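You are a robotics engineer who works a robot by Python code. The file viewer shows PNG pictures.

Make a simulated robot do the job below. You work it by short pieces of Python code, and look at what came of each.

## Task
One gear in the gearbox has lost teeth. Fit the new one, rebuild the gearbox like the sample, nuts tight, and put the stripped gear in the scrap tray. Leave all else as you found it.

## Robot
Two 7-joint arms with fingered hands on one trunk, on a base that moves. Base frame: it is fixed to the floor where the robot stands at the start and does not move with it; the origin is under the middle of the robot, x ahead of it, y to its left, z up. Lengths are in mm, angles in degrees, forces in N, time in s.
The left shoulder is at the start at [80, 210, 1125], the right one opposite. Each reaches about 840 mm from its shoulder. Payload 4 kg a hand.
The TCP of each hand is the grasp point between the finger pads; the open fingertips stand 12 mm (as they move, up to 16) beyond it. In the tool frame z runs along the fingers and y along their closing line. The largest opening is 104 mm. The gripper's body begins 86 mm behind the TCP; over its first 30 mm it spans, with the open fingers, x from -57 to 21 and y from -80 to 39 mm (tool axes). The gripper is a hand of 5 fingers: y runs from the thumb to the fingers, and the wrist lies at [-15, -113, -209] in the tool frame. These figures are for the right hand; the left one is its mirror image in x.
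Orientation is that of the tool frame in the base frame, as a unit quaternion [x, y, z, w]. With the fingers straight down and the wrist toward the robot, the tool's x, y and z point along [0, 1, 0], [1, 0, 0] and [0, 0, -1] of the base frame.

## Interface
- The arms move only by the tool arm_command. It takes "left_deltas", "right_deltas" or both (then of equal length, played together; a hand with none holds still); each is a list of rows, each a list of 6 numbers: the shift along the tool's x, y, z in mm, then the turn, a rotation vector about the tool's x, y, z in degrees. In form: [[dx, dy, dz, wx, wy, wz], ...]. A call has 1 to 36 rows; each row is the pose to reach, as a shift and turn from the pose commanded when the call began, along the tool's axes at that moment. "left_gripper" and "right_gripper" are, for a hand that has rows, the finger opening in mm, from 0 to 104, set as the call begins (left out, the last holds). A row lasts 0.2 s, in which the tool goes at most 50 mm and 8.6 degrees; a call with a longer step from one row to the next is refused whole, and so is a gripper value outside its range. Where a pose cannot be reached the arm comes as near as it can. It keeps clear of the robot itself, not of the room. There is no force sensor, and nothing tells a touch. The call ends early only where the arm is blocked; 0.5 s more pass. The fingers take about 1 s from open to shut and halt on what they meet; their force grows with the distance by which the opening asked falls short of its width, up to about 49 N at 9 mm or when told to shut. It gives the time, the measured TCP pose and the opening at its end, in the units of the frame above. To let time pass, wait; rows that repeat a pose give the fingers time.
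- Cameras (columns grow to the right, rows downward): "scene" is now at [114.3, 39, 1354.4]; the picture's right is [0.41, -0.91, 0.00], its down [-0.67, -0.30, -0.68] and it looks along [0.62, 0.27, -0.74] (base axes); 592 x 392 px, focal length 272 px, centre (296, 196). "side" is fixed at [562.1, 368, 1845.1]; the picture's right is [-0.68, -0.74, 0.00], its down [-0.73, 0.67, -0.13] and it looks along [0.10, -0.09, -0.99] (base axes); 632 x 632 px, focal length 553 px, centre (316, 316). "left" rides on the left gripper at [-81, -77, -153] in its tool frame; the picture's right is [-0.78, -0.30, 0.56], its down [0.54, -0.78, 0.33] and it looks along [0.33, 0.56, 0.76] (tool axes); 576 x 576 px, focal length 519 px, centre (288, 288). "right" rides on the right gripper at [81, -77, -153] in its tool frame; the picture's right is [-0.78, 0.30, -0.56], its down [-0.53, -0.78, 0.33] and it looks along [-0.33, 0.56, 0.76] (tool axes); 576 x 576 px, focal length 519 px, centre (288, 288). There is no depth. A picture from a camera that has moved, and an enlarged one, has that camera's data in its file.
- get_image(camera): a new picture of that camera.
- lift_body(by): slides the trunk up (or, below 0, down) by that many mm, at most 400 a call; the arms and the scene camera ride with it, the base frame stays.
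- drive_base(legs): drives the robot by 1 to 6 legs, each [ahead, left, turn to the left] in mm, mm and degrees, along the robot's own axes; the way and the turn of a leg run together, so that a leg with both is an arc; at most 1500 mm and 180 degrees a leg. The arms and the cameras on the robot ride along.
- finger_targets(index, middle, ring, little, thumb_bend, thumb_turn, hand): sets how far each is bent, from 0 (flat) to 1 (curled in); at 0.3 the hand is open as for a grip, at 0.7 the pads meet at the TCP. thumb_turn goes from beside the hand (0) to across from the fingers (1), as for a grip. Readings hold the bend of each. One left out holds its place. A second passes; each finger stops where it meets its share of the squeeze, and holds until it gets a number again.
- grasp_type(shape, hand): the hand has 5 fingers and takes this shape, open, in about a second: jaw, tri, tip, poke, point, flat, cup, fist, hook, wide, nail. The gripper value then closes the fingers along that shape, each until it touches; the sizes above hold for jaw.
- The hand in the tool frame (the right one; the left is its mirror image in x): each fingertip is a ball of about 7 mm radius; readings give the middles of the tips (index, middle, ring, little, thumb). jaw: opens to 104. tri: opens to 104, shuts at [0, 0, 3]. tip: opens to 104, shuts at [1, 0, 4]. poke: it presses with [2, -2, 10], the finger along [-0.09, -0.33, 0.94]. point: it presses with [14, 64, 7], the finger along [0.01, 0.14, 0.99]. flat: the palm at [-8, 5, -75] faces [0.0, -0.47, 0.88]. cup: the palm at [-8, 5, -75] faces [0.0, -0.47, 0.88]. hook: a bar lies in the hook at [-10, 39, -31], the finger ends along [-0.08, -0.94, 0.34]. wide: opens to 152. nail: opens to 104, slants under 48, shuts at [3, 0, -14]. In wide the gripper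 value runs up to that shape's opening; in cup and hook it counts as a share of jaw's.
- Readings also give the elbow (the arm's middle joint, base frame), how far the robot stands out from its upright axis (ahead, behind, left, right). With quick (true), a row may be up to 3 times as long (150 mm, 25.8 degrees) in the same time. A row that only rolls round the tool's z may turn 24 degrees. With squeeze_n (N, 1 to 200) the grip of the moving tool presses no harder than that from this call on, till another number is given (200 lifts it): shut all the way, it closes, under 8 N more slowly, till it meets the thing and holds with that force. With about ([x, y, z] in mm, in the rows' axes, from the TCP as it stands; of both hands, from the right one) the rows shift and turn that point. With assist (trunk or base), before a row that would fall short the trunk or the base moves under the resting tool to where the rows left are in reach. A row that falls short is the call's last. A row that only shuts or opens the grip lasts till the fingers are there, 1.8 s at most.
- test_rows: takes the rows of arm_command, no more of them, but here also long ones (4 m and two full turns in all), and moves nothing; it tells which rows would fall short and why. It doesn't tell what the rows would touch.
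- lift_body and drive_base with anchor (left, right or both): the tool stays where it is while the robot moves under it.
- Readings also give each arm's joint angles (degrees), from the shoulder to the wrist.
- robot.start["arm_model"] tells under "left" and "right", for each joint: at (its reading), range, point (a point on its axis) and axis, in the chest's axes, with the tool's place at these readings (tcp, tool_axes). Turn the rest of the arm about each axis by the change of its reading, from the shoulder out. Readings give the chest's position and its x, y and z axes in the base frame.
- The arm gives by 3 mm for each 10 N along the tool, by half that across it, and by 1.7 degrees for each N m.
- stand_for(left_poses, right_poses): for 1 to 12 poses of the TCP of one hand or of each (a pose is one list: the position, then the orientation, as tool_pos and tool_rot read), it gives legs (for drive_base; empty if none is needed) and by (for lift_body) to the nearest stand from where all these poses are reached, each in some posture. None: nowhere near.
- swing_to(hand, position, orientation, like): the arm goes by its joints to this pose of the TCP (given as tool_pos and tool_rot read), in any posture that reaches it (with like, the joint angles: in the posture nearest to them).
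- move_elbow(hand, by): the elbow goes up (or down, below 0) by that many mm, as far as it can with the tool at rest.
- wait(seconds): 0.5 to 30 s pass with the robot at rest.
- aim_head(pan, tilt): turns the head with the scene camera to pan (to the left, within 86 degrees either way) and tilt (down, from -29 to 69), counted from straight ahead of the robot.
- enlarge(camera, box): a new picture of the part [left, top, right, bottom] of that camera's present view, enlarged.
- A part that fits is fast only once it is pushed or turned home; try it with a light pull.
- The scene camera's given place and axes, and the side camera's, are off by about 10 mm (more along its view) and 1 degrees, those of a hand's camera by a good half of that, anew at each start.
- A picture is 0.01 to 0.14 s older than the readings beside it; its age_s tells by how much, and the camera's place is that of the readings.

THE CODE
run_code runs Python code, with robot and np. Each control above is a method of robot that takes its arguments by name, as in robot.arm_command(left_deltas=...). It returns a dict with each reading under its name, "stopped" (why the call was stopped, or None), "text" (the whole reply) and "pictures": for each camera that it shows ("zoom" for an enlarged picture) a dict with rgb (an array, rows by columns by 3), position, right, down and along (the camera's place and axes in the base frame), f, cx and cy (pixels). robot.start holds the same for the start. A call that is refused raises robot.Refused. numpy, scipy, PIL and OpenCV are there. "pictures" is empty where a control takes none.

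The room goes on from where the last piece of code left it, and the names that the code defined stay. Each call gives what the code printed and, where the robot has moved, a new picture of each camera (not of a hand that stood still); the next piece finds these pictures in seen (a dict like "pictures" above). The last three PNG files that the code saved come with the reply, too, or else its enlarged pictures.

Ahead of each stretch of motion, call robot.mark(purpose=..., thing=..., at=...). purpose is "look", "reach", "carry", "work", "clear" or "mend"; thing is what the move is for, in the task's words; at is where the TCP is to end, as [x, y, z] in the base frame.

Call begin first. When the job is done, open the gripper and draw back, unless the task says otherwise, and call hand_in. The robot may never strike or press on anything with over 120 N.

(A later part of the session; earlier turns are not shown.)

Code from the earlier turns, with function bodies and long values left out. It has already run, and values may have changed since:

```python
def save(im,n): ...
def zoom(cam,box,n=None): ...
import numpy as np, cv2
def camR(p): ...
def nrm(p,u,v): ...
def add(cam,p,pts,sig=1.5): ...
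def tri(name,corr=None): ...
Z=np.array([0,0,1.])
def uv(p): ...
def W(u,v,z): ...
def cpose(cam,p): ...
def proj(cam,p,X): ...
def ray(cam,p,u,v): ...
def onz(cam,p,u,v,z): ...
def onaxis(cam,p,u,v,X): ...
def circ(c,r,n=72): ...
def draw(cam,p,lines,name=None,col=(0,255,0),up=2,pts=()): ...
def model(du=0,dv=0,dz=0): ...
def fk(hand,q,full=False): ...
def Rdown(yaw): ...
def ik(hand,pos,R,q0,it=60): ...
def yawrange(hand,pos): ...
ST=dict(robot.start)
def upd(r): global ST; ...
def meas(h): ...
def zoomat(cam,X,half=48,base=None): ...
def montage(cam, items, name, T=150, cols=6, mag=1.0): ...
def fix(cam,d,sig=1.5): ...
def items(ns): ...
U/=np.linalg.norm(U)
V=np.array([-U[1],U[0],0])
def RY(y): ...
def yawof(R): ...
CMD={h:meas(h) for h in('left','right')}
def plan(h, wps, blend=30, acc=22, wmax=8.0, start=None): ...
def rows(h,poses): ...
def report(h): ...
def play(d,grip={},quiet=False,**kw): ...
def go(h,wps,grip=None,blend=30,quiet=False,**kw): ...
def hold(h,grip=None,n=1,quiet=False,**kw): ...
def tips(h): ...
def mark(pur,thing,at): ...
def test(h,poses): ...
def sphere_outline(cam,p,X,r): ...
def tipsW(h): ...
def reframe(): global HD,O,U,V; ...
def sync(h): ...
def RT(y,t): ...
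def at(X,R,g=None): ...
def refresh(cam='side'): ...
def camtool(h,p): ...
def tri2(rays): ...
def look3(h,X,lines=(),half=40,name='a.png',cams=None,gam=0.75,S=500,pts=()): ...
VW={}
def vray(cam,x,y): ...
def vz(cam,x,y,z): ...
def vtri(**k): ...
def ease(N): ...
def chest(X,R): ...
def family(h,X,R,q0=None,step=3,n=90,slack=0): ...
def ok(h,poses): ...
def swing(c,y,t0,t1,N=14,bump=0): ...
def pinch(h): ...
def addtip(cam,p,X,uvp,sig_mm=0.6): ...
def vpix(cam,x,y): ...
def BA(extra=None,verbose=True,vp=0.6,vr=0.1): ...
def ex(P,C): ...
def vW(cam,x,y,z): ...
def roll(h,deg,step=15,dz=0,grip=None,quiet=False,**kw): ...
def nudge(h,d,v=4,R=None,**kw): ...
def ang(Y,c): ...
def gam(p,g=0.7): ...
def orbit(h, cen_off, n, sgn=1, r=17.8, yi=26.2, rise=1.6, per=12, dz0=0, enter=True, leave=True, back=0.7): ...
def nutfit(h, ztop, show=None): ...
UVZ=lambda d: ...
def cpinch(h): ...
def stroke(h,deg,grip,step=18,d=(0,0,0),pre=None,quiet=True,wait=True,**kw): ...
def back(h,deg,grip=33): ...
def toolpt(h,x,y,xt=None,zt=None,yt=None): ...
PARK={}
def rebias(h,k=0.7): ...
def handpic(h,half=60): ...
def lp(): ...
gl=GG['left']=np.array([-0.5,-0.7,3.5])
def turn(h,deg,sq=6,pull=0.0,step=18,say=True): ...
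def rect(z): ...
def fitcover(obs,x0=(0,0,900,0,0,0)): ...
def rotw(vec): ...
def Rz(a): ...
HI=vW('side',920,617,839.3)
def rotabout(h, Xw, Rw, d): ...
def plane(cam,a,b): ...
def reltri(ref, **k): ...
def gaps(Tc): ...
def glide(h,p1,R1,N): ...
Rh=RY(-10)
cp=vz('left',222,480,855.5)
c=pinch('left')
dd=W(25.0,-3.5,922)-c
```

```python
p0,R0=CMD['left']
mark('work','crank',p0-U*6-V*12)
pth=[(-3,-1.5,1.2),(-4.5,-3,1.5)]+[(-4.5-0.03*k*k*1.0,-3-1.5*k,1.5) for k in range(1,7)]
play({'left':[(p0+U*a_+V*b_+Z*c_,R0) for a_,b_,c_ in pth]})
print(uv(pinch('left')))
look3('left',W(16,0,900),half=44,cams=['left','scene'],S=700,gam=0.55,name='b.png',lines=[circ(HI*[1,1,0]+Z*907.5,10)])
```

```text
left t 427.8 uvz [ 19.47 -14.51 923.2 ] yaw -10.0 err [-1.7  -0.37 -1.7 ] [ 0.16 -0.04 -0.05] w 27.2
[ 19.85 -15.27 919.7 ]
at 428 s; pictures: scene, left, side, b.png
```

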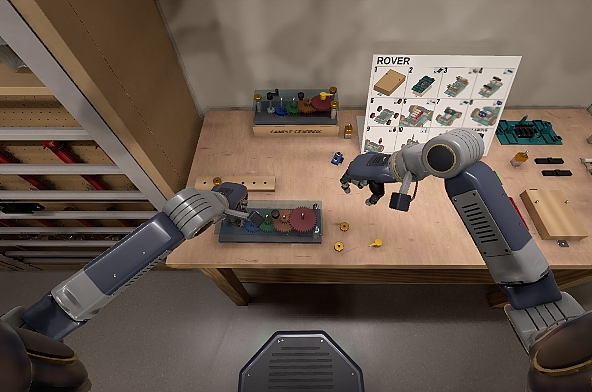

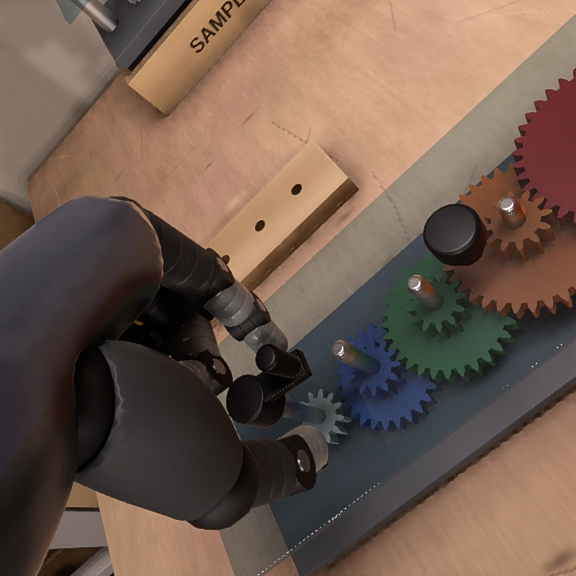

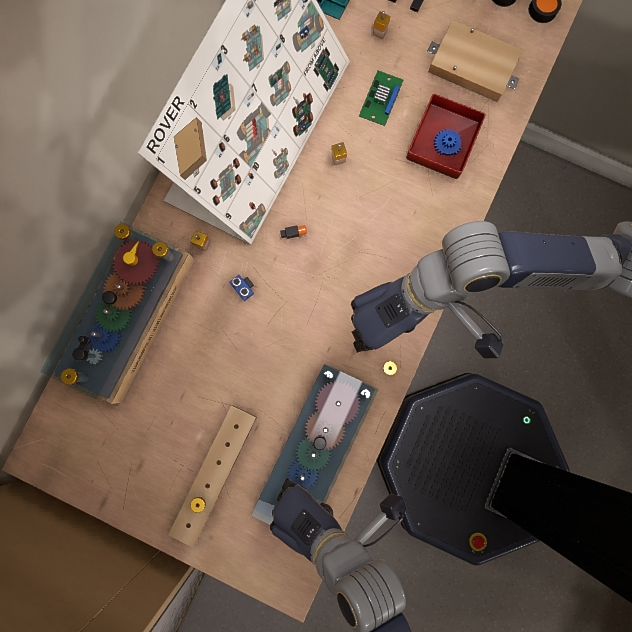

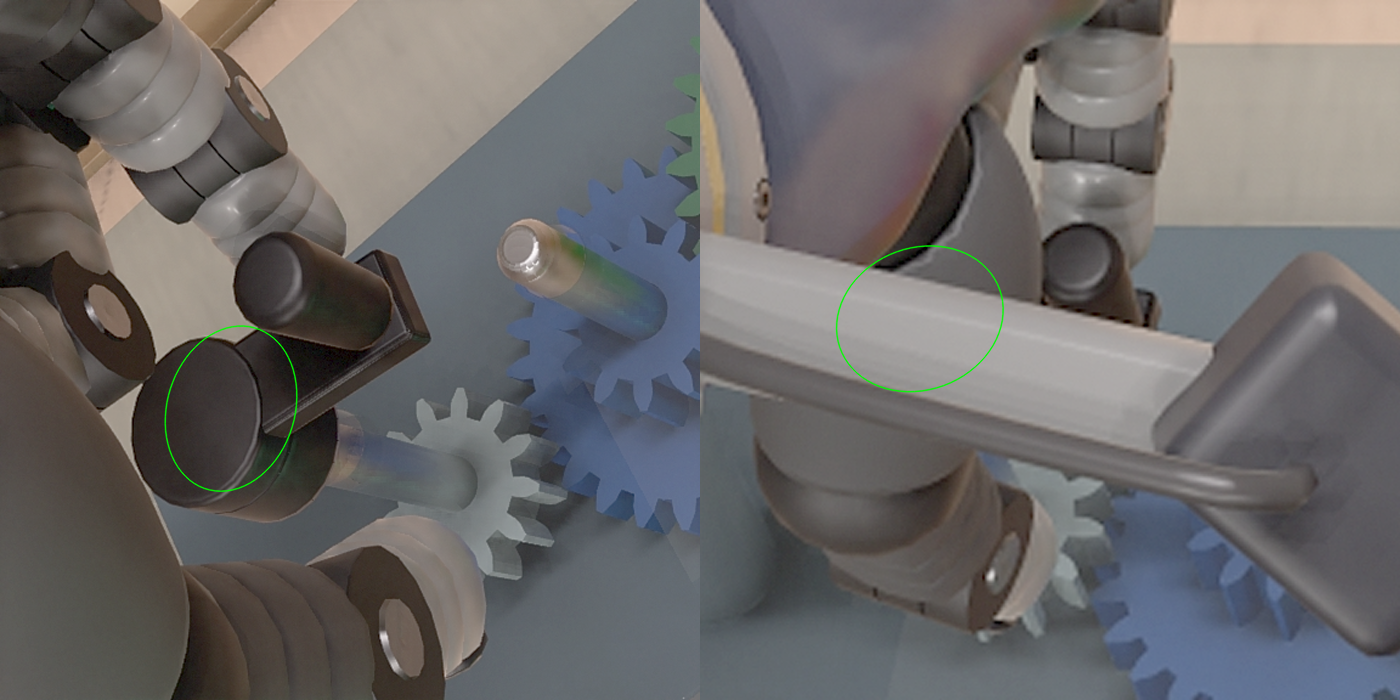

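```python
cp=vz('left',452,482,855.5)
for xy in [(538,483),(525,438),(461,389)]:
    d_=vz('left',*xy,855.5)-cp; print('pinion',np.hypot(*d_[:2]).round(1),np.degrees(np.arctan2(d_[1],d_[0])).round(1))
print([uv(t_) for t_ in tipsW('left')])
p0,R0=CMD['left']
play({'left':[(p0-V*1.3*k+Z*0.3*k,R0) for k in range(1,5)]})
print(uv(pinch('left')))
look3('left',W(16,0,900),half=44,cams=['left','scene'],S=700,gam=0.55,name='b.png',lines=[circ(HI*[1,1,0]+Z*907.5,10)])
```

```text
pinion 13.9 -37.2
pinion 13.0 -8.8
pinion 13.3 51.0
[array([ 23.68,   6.9 , 918.06]), array([ 10.15, -16.64, 969.89]), array([ 15.34, -36.72, 920.24])]
left t 428.9 uvz [ 20.18 -19.29 926.2 ] yaw -10.0 err [-1.    0.05  0.1 ] [ 0.    0.   -0.05] w 27.2
[ 20.55 -20.07 922.7 ]
at 429 s; pictures: scene, left, side, b.png
```

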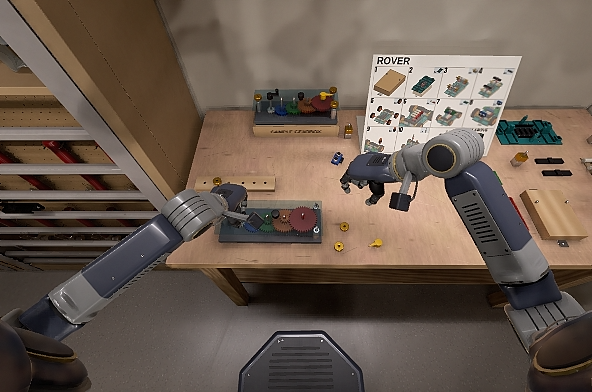

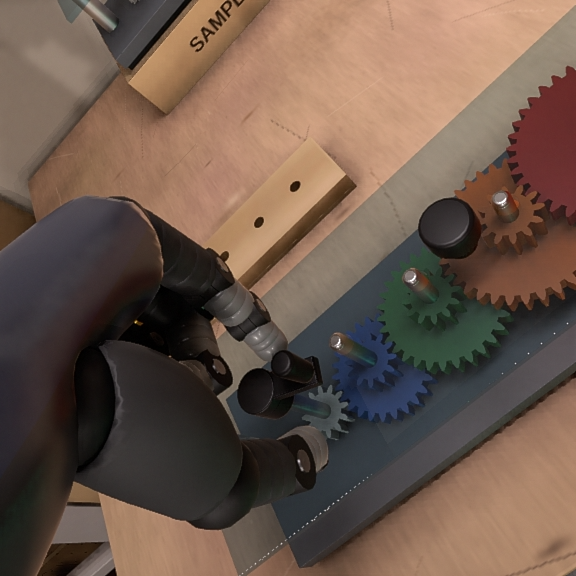

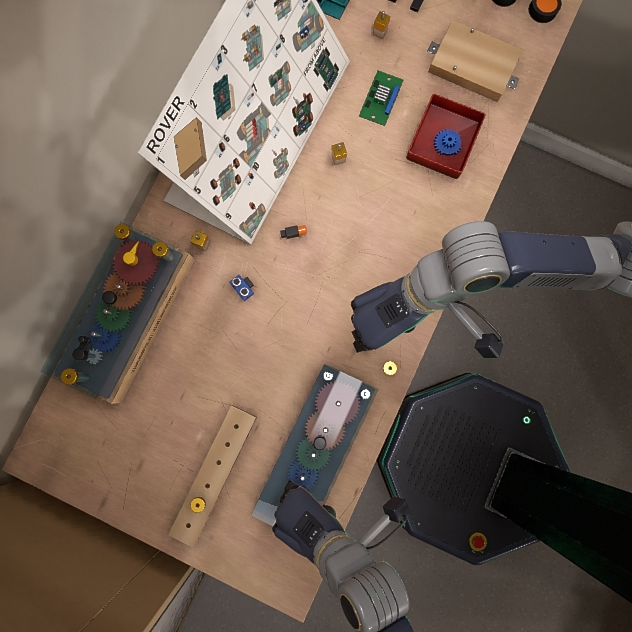

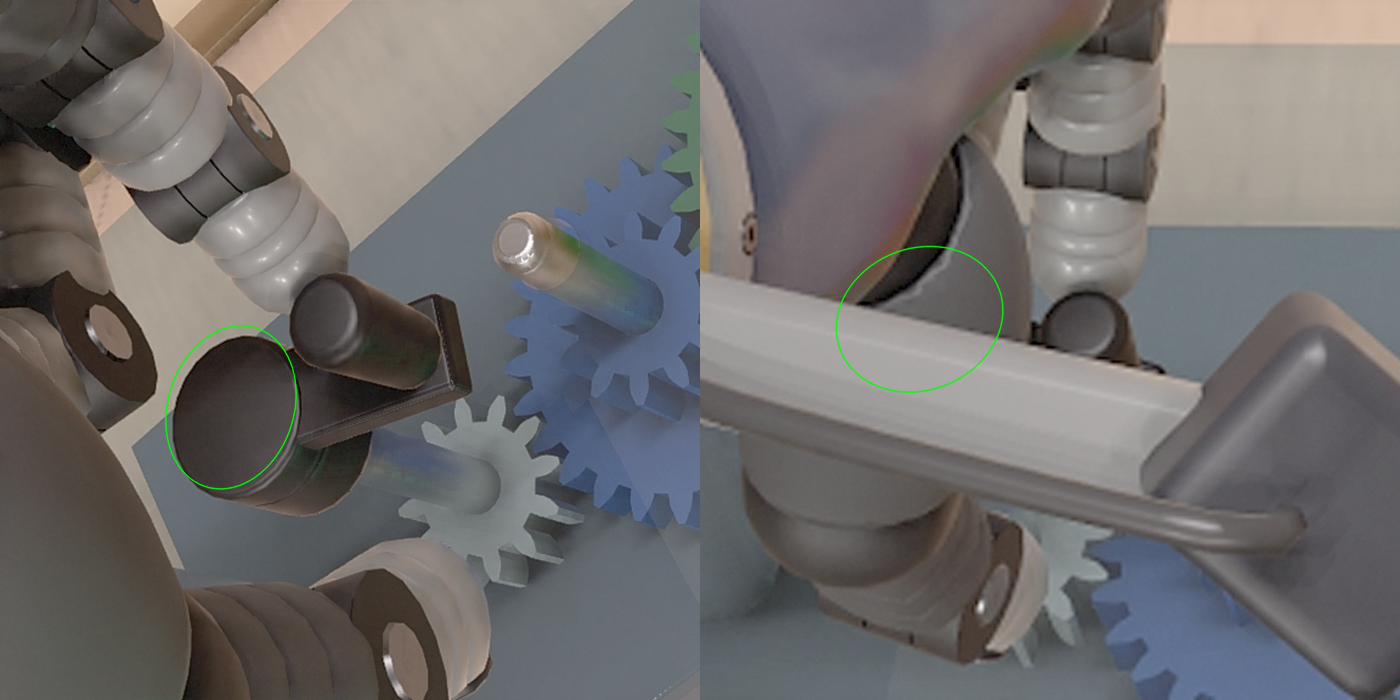

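```python
print(PARK)
look3('left',W(-88.4,143.8,849),half=24,cams=['scene','side'],S=400,name='b.png')
NA=vW('side',*(proj('side',VW['side'][0],W(-88.4,143.8,849.7))[0]*VW['side'][1]+[VW['side'][3]-VW['side'][2],0]),849.7)
Rn=RY(5); tgt=at(W(-88.4,143.8,863),Rn,gl)
mark('reach','nut A',at(W(-88.4,143.8,846),Rn,gl))
p0,R0=CMD['left']
ps=plan('left',[(p0+Z*26+V*1.5,R0,14),(at(W(-88.4,143.8,925),Rn,gl),Rn,38),(tgt,Rn,18)],blend=[12,28])
for p,Rr in ps: print(uv(p+Rr@gl).round(0),end=' ')
t=ok('left',ps); print(len(ps),t)
if 'every' in t:
    play({'left':ps},{'left':36})
    off,ar=nutfit('left',849.7,show='c.png'); print(uv(pinch('left')),UVZ(off),ar)
    look3('left',W(0,0,880),half=70,cams=['scene','side'],S=800,gam=0.6,lines=[rect(887.3)+U*1.5+V*0.3,circ(HI*[1,1,0]+Z*907.5,10)])
```

```text
{'C': array([505.89, 241.04, 834.  ]), 'B': array([569.73, 244.08, 834.  ]), 'A': array([563.61, 655.87, 849.7 ])}
[ 22. -19. 935.] [ 20. -17. 945.] [  9.  -1. 946.] [-11.  29. 942.] [-31.  59. 937.] [-51.  89. 933.] [-71. 118. 929.] [-84. 137. 920.] [-88. 143. 908.] [-88. 144. 892.] [-88. 144. 875.] [-88. 144. 863.] 12 every row is in reach
left t 431.7 uvz [-89.44 143.97 867.1 ] yaw 5.1 err [-0.48 -0.48  0.6 ] [-0.11 -0.23  0.07] w 32.8
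[-88.86 143.31 863.6 ] [2.7  0.07 0.  ] 1.0594784407806384
at 432 s; pictures: scene, left, side, b.png, c.png, a.png
```

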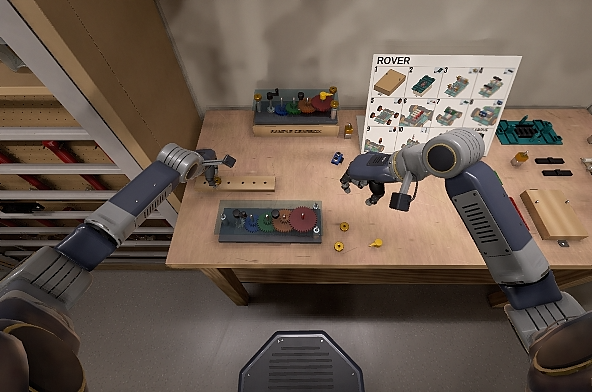

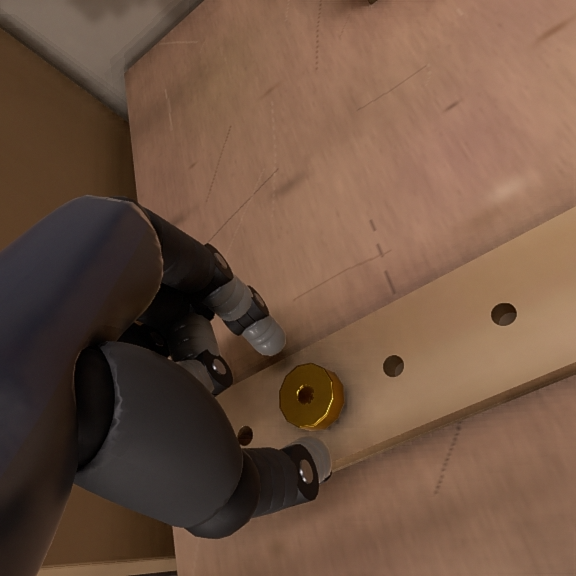

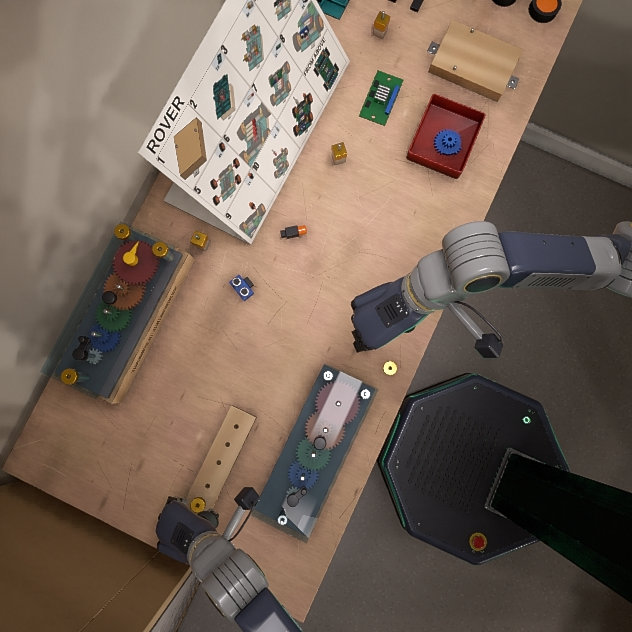

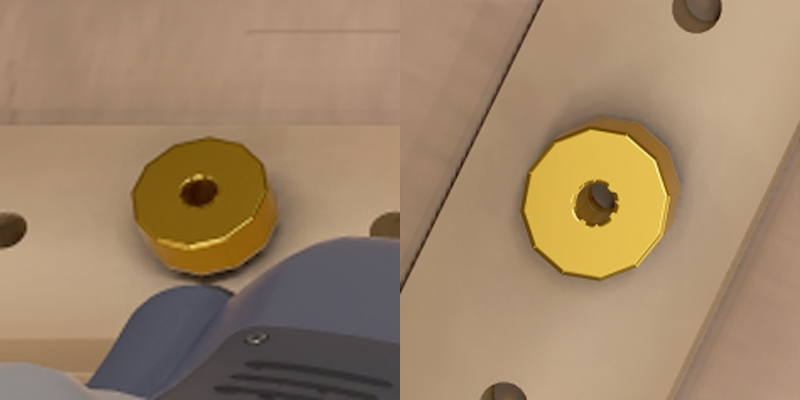

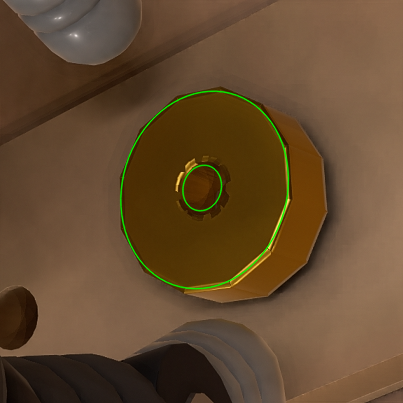

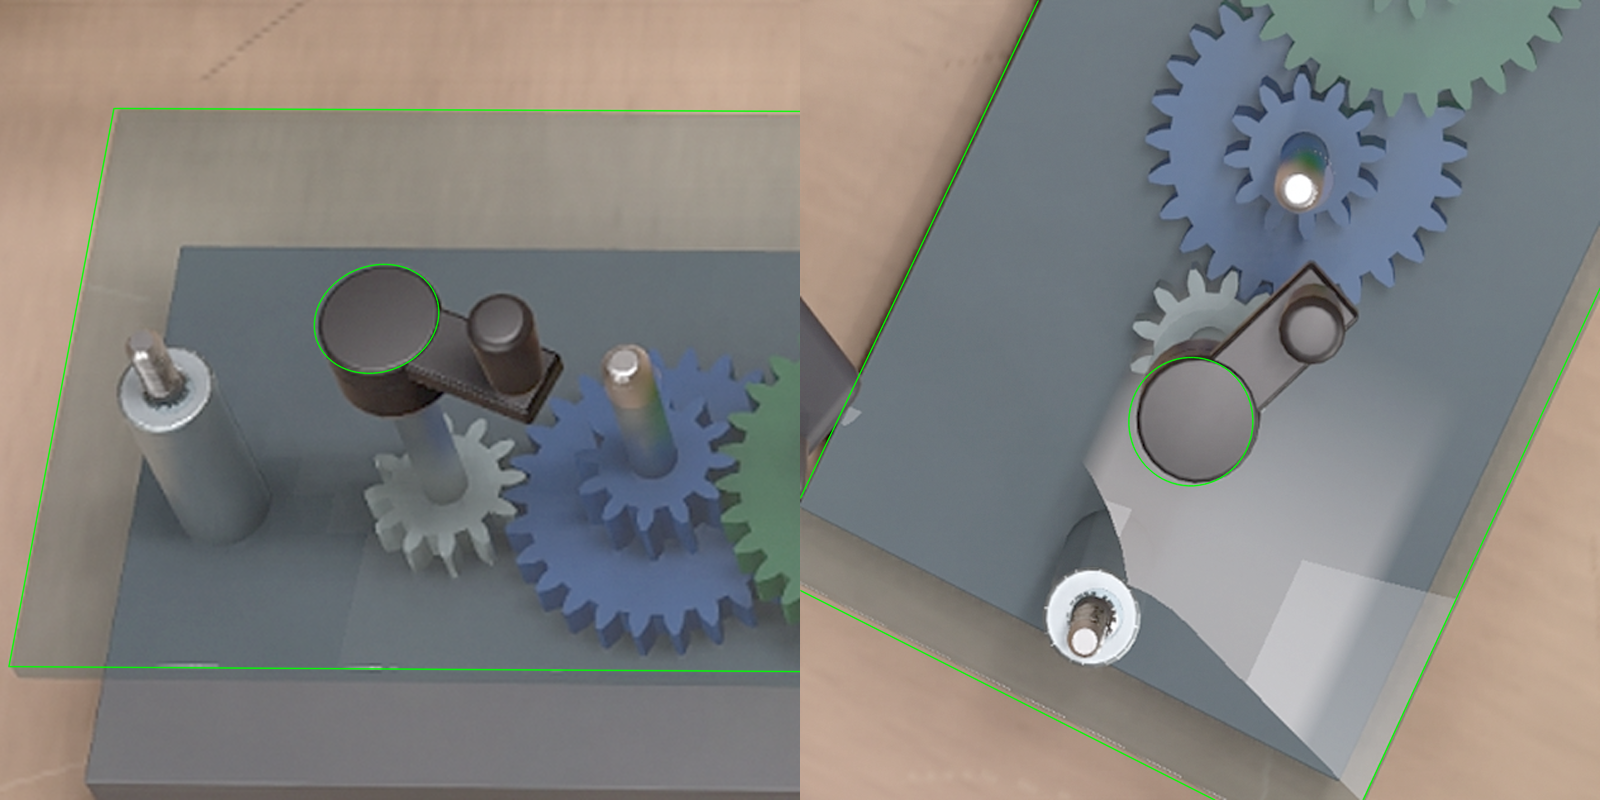

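```python
SA=vtri(scene=(143,341),side=(1084,640))
nudge('left',off*0.85+Z*(846.2-pinch('left')[2]),v=7,grip=34)
off,ar=nutfit('left',849.7,show='c.png'); print(uv(pinch('left')),UVZ(off),ar)
if np.linalg.norm(off)<1.6:
    hold('left',0,n=2,squeeze_n=6)
    off,ar=nutfit('left',849.7,show='c.png'); print(uv(pinch('left')),UVZ(off),ar,tips('left'))
```

```text
tri [-38.49   0.86 898.96] [0.03, 0.03]
left t 432.6 uvz [-87.79 144.08 848.9 ] yaw 5.1 err [-1.13 -0.44 -0.2 ] [-0.11 -0.23  0.07] w 32.0
[-87.21 143.42 845.4 ] [-3.46  5.42  0.  ] 1.547198592625626
at 433 s; pictures: scene, left, side, c.png
```

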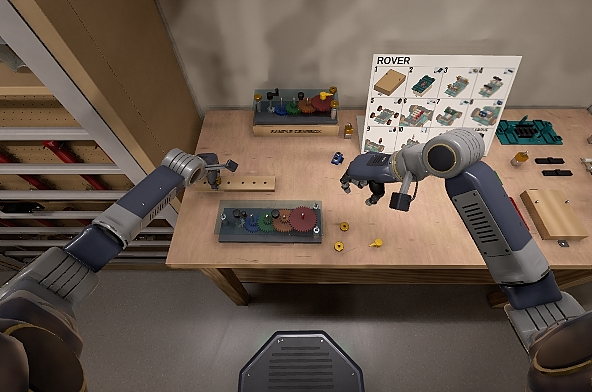

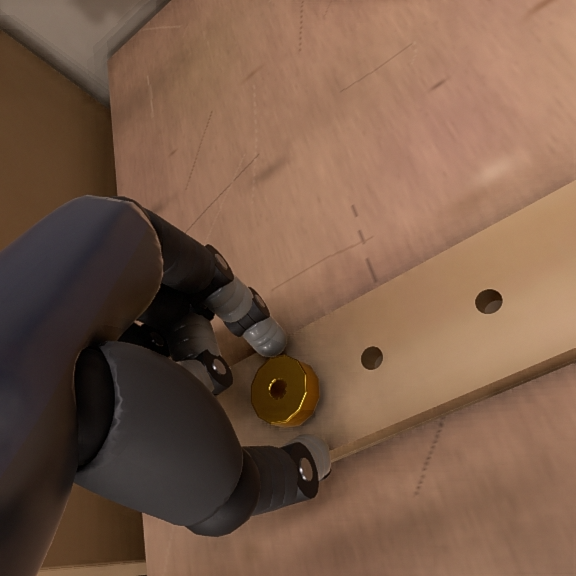

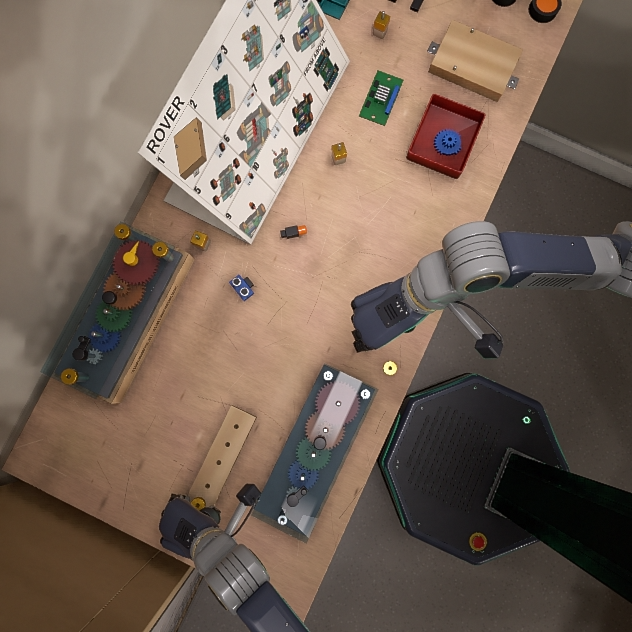

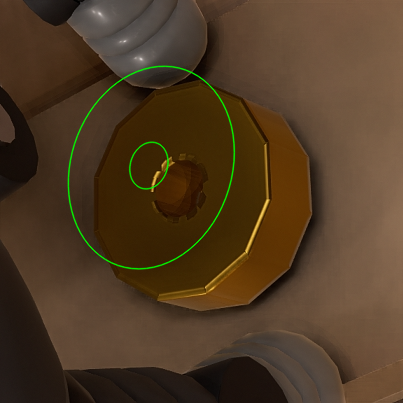

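```python
c=pinch('left')*[1,1,0]+Z*849.7
look3('left',c,half=24,cams=['left','side'],S=600,gam=0.6,lines=[circ(c,12.1),circ(c,3)])
```

```text
at 433 s; pictures: a.png
```

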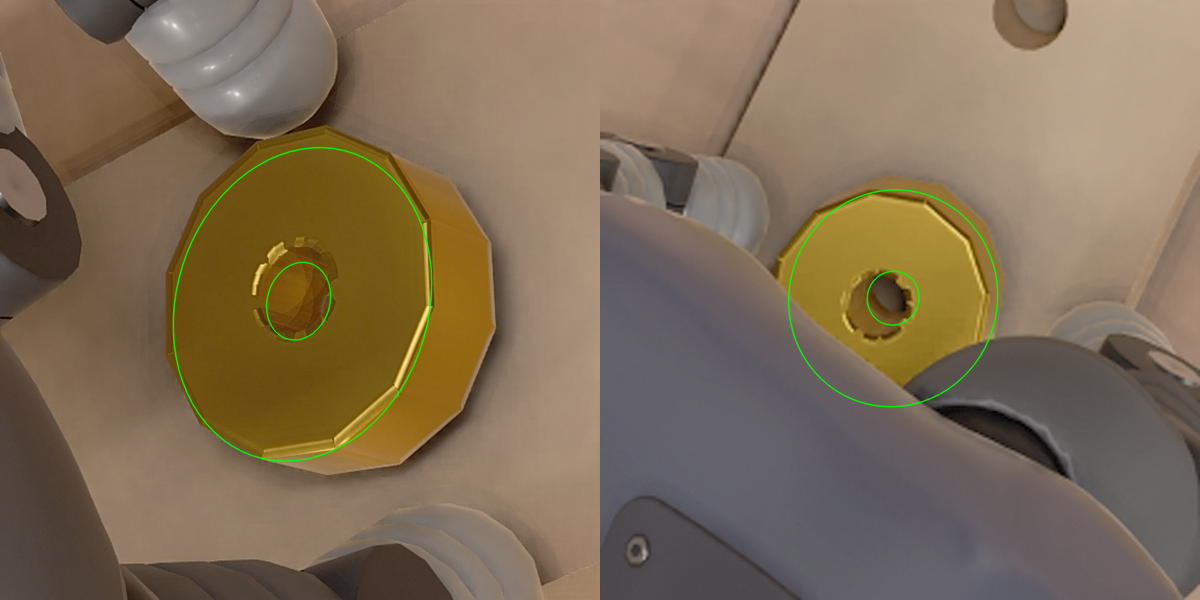

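```python
hold('left',0,n=2,squeeze_n=6)
print(tips('left'))
if 17<ST['left_gripper_width']<25:
    Ra=RY(-45); SAx=SA*[1,1,0]; tgt=at(SAx+Z*917,Ra,gl)
    mark('carry','nut A',at(SAx+Z*900,Ra,gl))
    p0,R0=CMD['left']
    ps=plan('left',[(p0+Z*18,R0,10),(at(W(-80,115,935),RY(-5),gl),RY(-5),30),(at(SAx+Z*940,Ra,gl),Ra,28),(tgt,Ra,10)],blend=[6,30,12])
    for p,Rr in ps: print(uv(p+Rr@gl).round(0),end=' ')
    t=ok('left',ps); print(len(ps),t)
    if 'every' in t:
        play({'left':ps}); print(uv(pinch('left')),tips('left'))
        look3('left',SAx+Z*905,half=30,cams=['left','scene','side'],S=660,gam=0.6,lines=[np.array([SAx+Z*887,SAx+Z*922])])
```

```text
left t 434.1 uvz [-87.52 143.65 849.  ] yaw 5.1 err [-0.86 -0.86 -0.1 ] [-0.11 -0.23  0.07] w 14.8
[[  0.   16.3   4. ]
 [  8.3  -4.2 -54.2]
 [ -0.1 -18.6   3.5]]
at 434 s; pictures: scene, left, side
```

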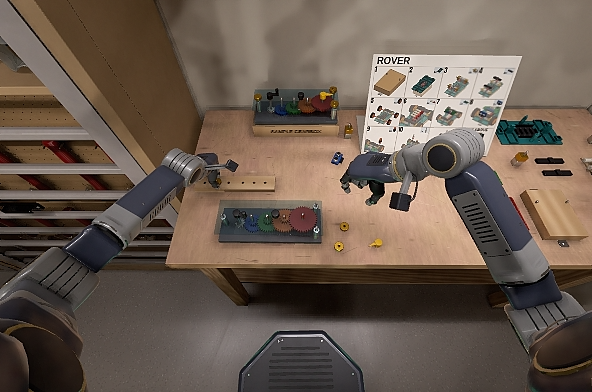

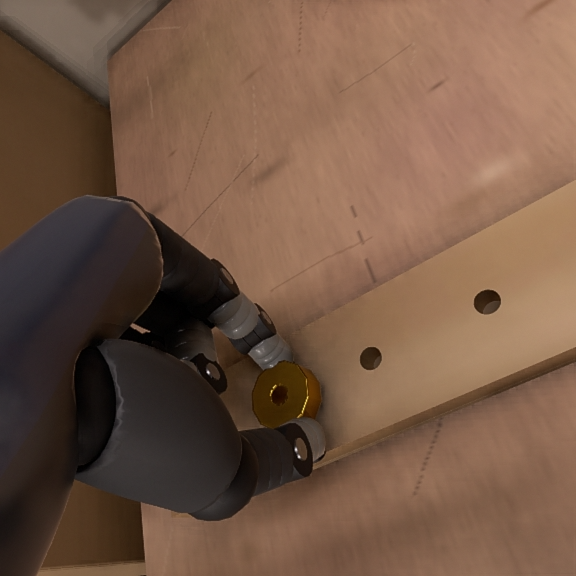

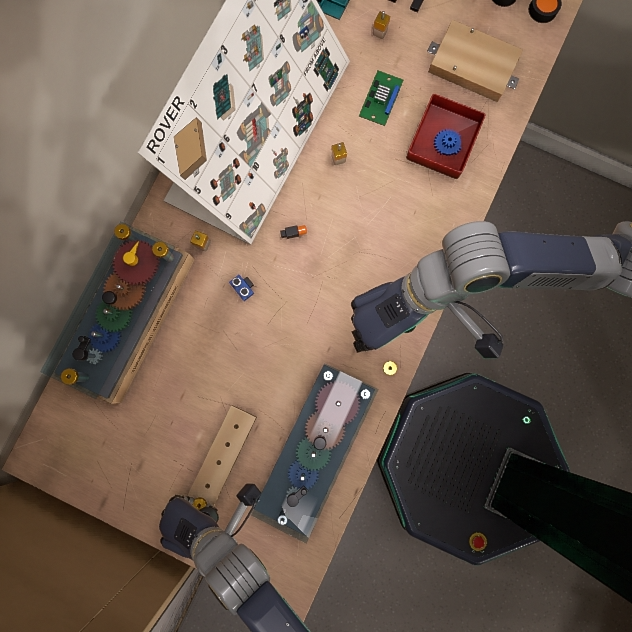

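```python
Ra=RY(-45); SAx=SA*[1,1,0]; tgt=at(SAx+Z*917,Ra,gl)
mark('carry','nut A',at(SAx+Z*900,Ra,gl))
p0,R0=CMD['left']
ps=plan('left',[(p0+Z*18,R0,10),(at(W(-80,115,935),RY(-5),gl),RY(-5),30),(at(SAx+Z*940,Ra,gl),Ra,28),(tgt,Ra,10)],blend=[6,30,12])
for p,Rr in ps: print(uv(p+Rr@gl).round(0),end=' ')
t=ok('left',ps); print(len(ps),t)
if 'every' in t:
    play({'left':ps}); print(uv(pinch('left')),tips('left'))
    look3('left',SAx+Z*905,half=30,cams=['left','scene','side'],S=660,gam=0.6,lines=[np.array([SAx+Z*887,SAx+Z*922])])
```

```text
[-86. 144. 855.] [-86. 143. 864.] [-84. 136. 884.] [-82. 125. 910.] [-78. 111. 929.] [-72.  92. 936.] [-64.  70. 937.] [-56.  49. 938.] [-48.  27. 939.] [-41.   7. 939.] [-39.   2. 934.] [-38.   1. 925.] [-38.   1. 917.] 13 every row is in reach
left t 437.0 uvz [-38.68   3.16 920.2 ] yaw -44.9 err [-0.34  1.45 -0.3 ] [-0.16  0.2   0.1 ] w 14.3
[-38.84   2.3  916.7 ] [[  0.   16.3   4. ]
 [  7.9  -2.  -59.1]
 [ -0.1 -18.6   3.5]]
at 437 s; pictures: scene, left, side, a.png
```

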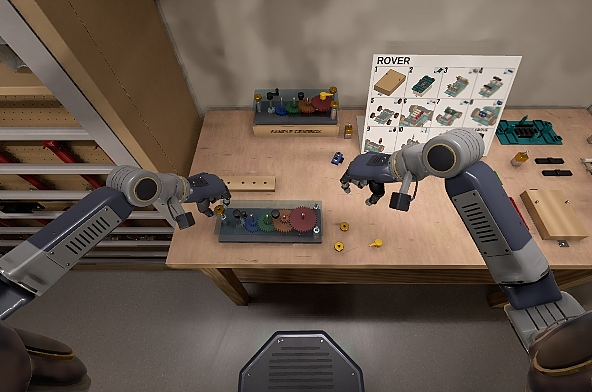

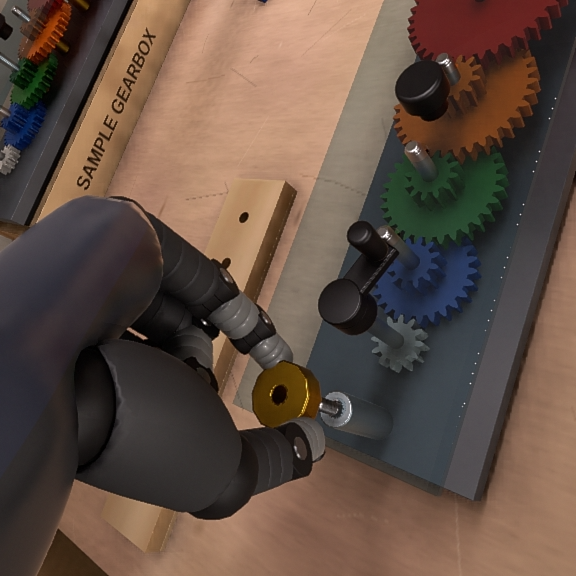

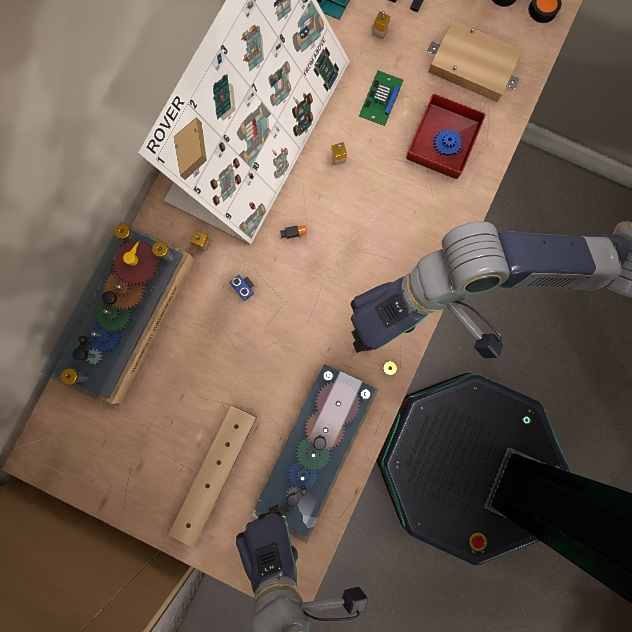

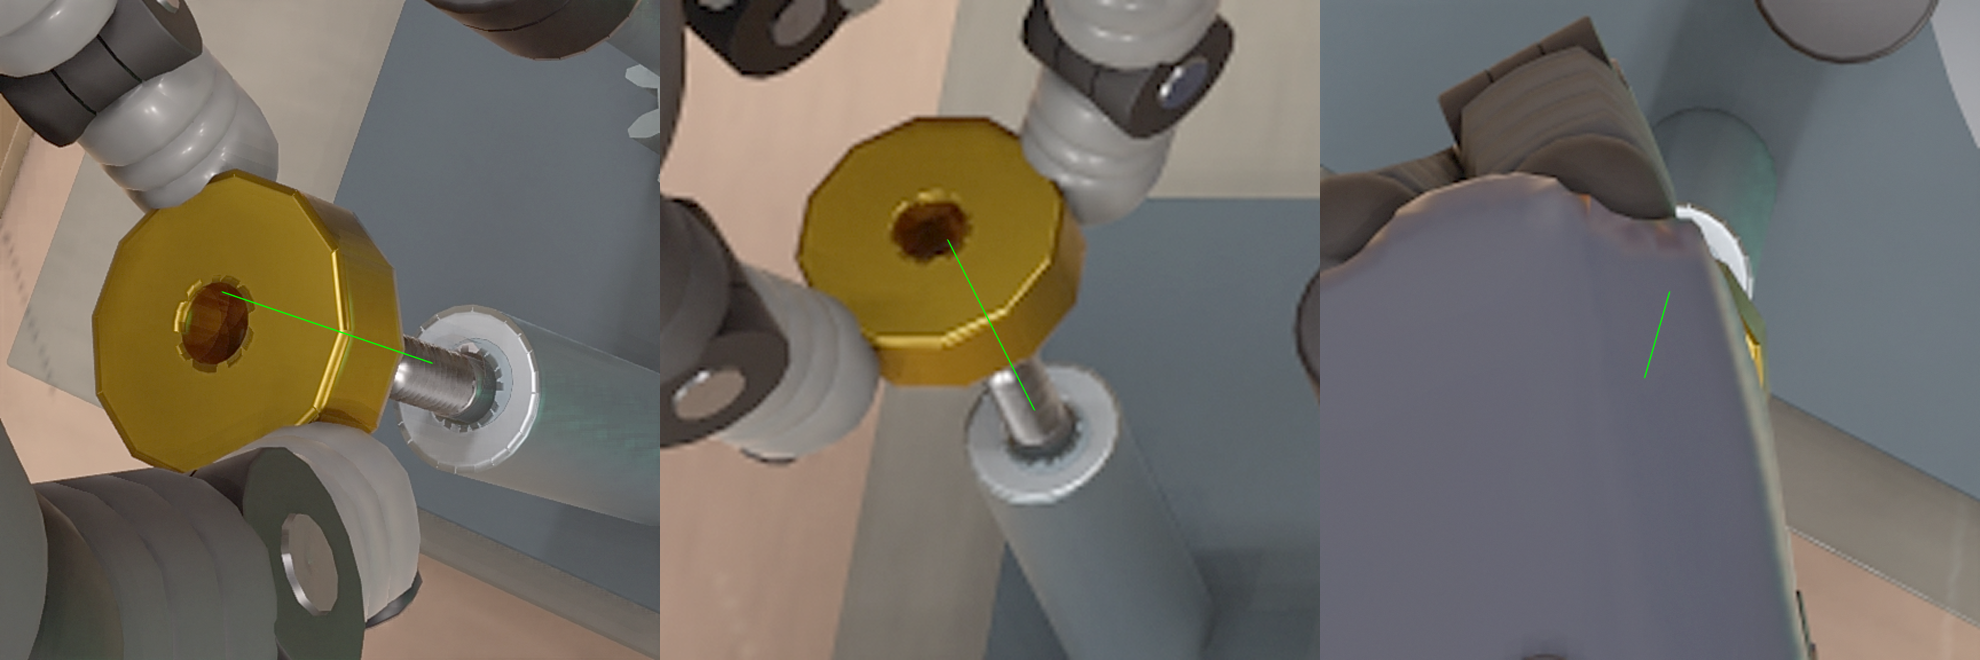

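```python
ref=SAx+Z*882.3
X=reltri(ref,left=((215,323),(466,388)),scene=((931,227),(1042,435)))
for z in (919,921,923): print(z,(vz('left',215,323,z)-vz('left',466,388,882.3))[:2],(vz('scene',931,227,z)-vz('scene',1042,435,882.3))[:2])
off,ar=nutfit('left',921); print(UVZ(off),ar)
```

```text
rel [-1.51  1.7  39.37] [0.19, 0.19]
919 [-1.53  3.34] [-2.55  3.39]
921 [-1.45  1.87] [-1.86  2.27]
923 [-1.37  0.4 ] [-1.17  1.15]
[-1.77 -0.44  0.  ] 1.0023066272182448
at 437 s; pictures: 1405_zoom.png
```

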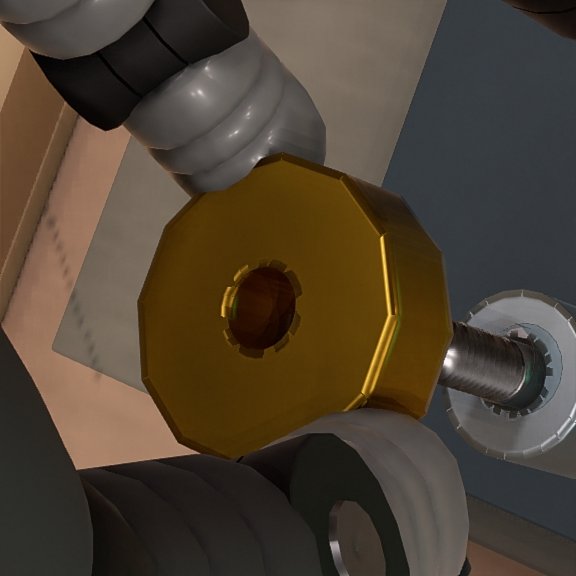

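```python
nudge('left',U*1.5-V*1.6-Z*7.5,v=3.5)
print(uv(pinch('left')))
look3('left',SAx+Z*902,half=26,cams=['left','scene'],S=660,gam=0.6)
```

```text
left t 438.0 uvz [-38.32  -0.85 913.8 ] yaw -44.7 err [-1.47 -0.96  0.8 ] [-0.38  0.15  0.25] w 14.3
[-38.46  -1.72 910.31]
at 438 s; pictures: scene, left, side, a.png
```

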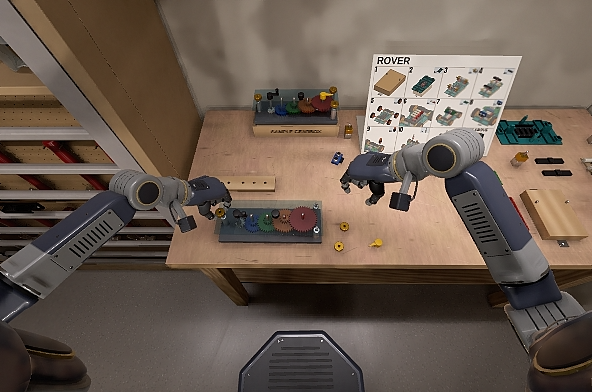

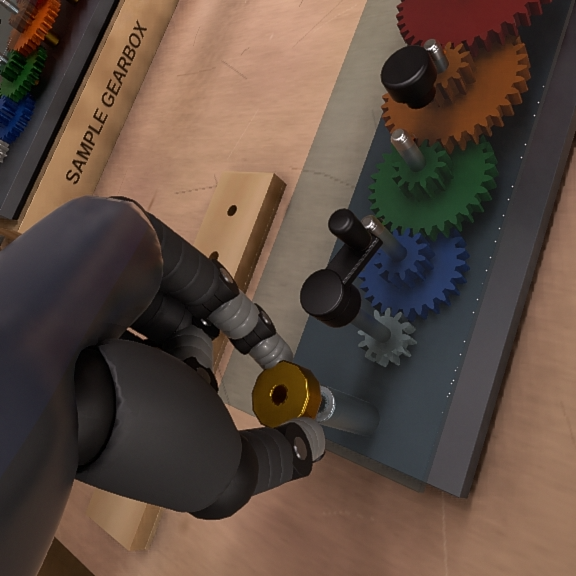

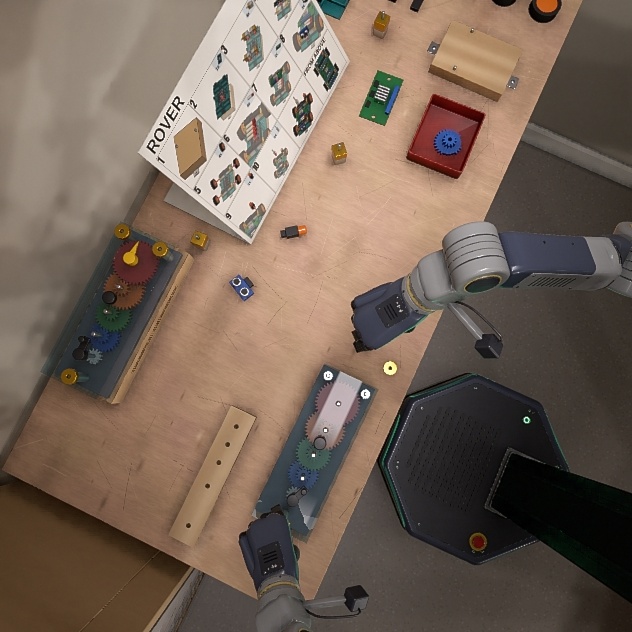

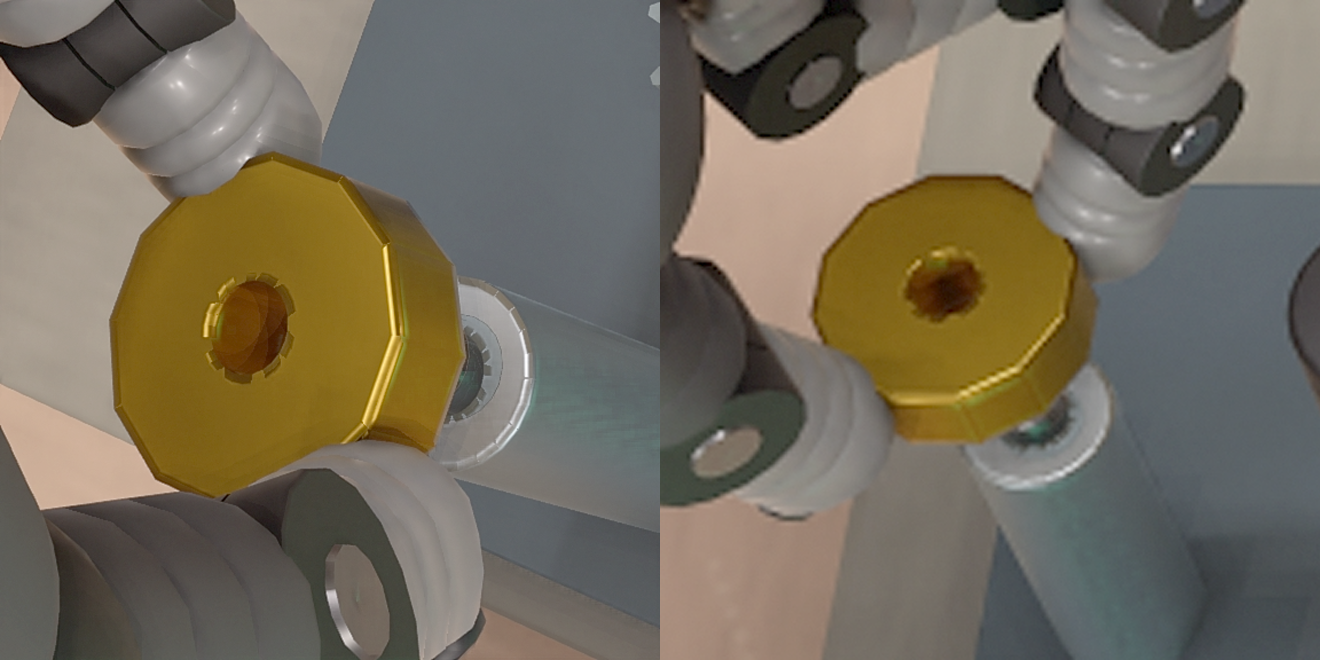

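```python
X=reltri(ref,left=((250,327),(452,374)),scene=((945,285),(1039,424)))
for z in (913,914,915,916): print(z,(vz('left',250,327,z)-vz('left',452,374,882.3))[:2],(vz('scene',945,285,z)-vz('scene',1039,424,882.3))[:2])
```

```text
rel [-1.42 -1.4  30.91] [0.37, 0.37]
913 [-1.25 -1.62] [-1.71 -0.92]
914 [-1.21 -2.36] [-1.37 -1.47]
915 [-1.17 -3.09] [-1.04 -2.01]
916 [-1.13 -3.82] [-0.7  -2.56]
at 438 s; pictures: none, as the robot has not moved
```

```python
p0,R0=CMD['left']
play({'left':[(p0+U*1.2+V*1.1-Z*1.0,R0)]})
print(uv(pinch('left')))
look3('left',SAx+Z*902,half=26,cams=['left','scene'],S=660,gam=0.6)
```

```text
left t 438.5 uvz [-38.66   0.47 911.9 ] yaw -44.8 err [-3.01 -0.74 -0.1 ] [-0.27  0.18  0.16] w 14.3
[-38.81  -0.4  908.4 ]
at 439 s; pictures: scene, side, a.png
```

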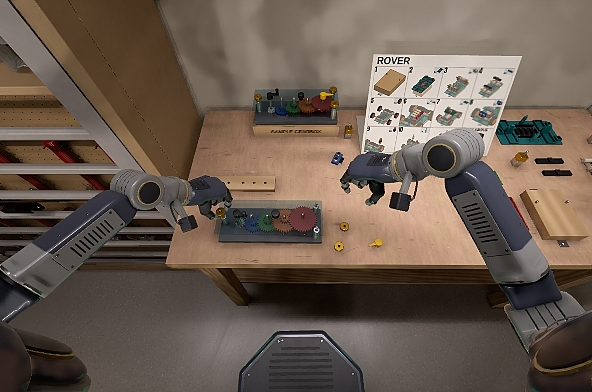

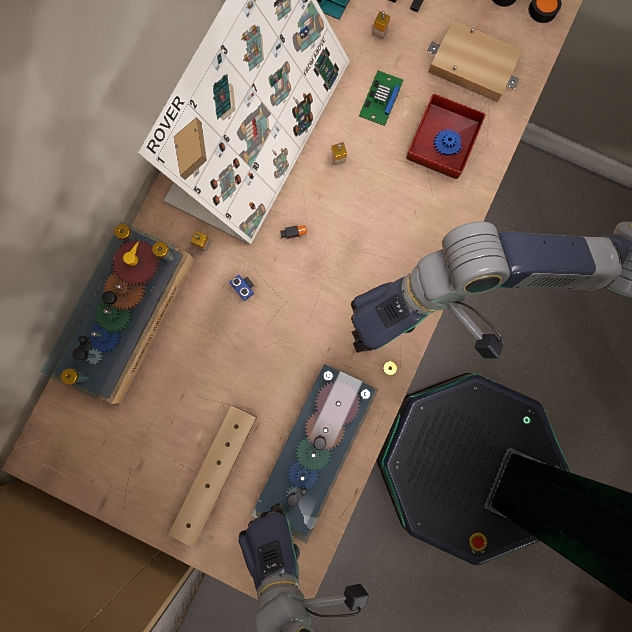

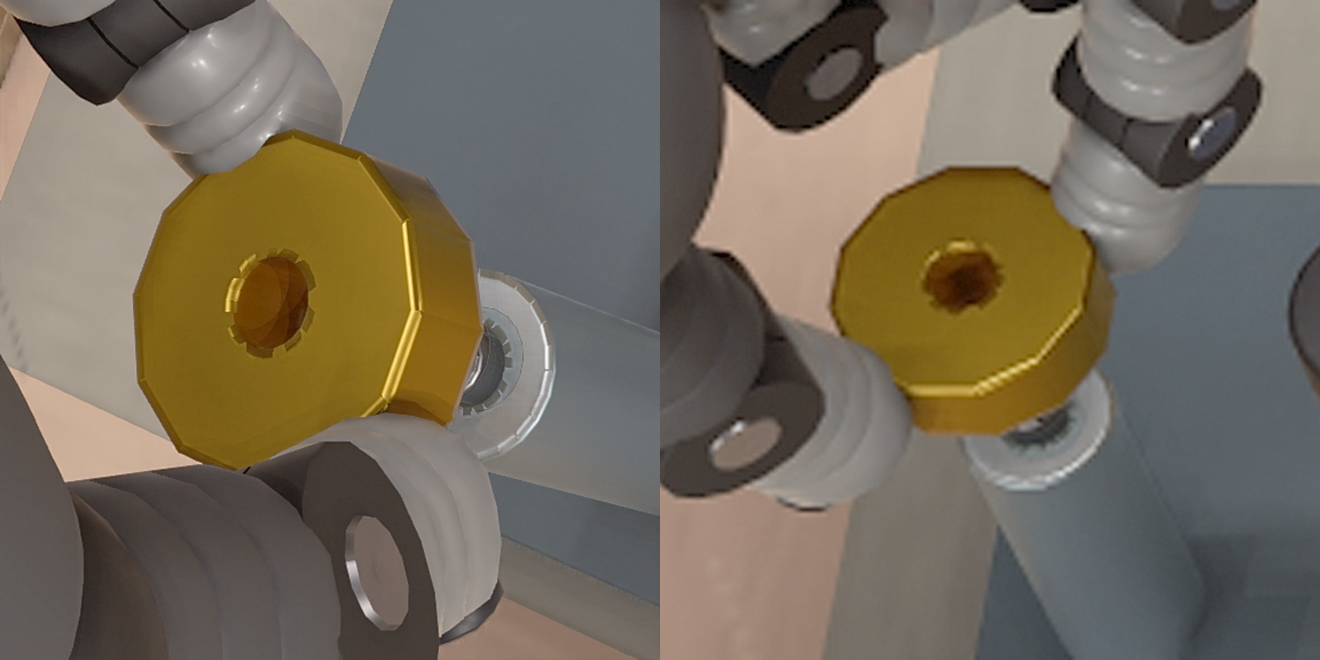

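```python
X=reltri(ref,left=((270,303),(474,365)),scene=((963,277),(1039,424)))
for z in (912,913,914): print(z,(vz('left',270,303,z)-vz('left',474,365,882.3))[:2],(vz('scene',963,277,z)-vz('scene',1039,424,882.3))[:2])
e=(vW('scene',963,277,913)-vW('scene',1039,424,882.3))*[1,1,0]
if np.linalg.norm(e)<1.1:
    p0,R0=CMD['left']
    play({'left':[(p0-Z*2,R0),(p0-Z*4,R0)]})
    print(uv(pinch('left')),tips('left'))
    look3('left',SAx+Z*902,half=26,cams=['left','scene'],S=660,gam=0.6)
```

```text
rel [-0.29  0.29 29.67] [0.26, 0.26]
912 [-0.16 -0.07] [-0.43  0.53]
913 [-0.12 -0.8 ] [-0.1  -0.02]
914 [-0.08 -1.53] [ 0.24 -0.57]
left t 439.2 uvz [-37.66   0.29 908.2 ] yaw -44.9 err [-2.01 -0.92  0.2 ] [-0.14  0.09  0.1 ] w 14.3
[-37.8   -0.57 904.7 ] [[  0.   16.3   4. ]
 [  7.9  -2.  -59.1]
 [ -0.1 -18.6   3.5]]
at 439 s; pictures: scene, left, side, a.png
```

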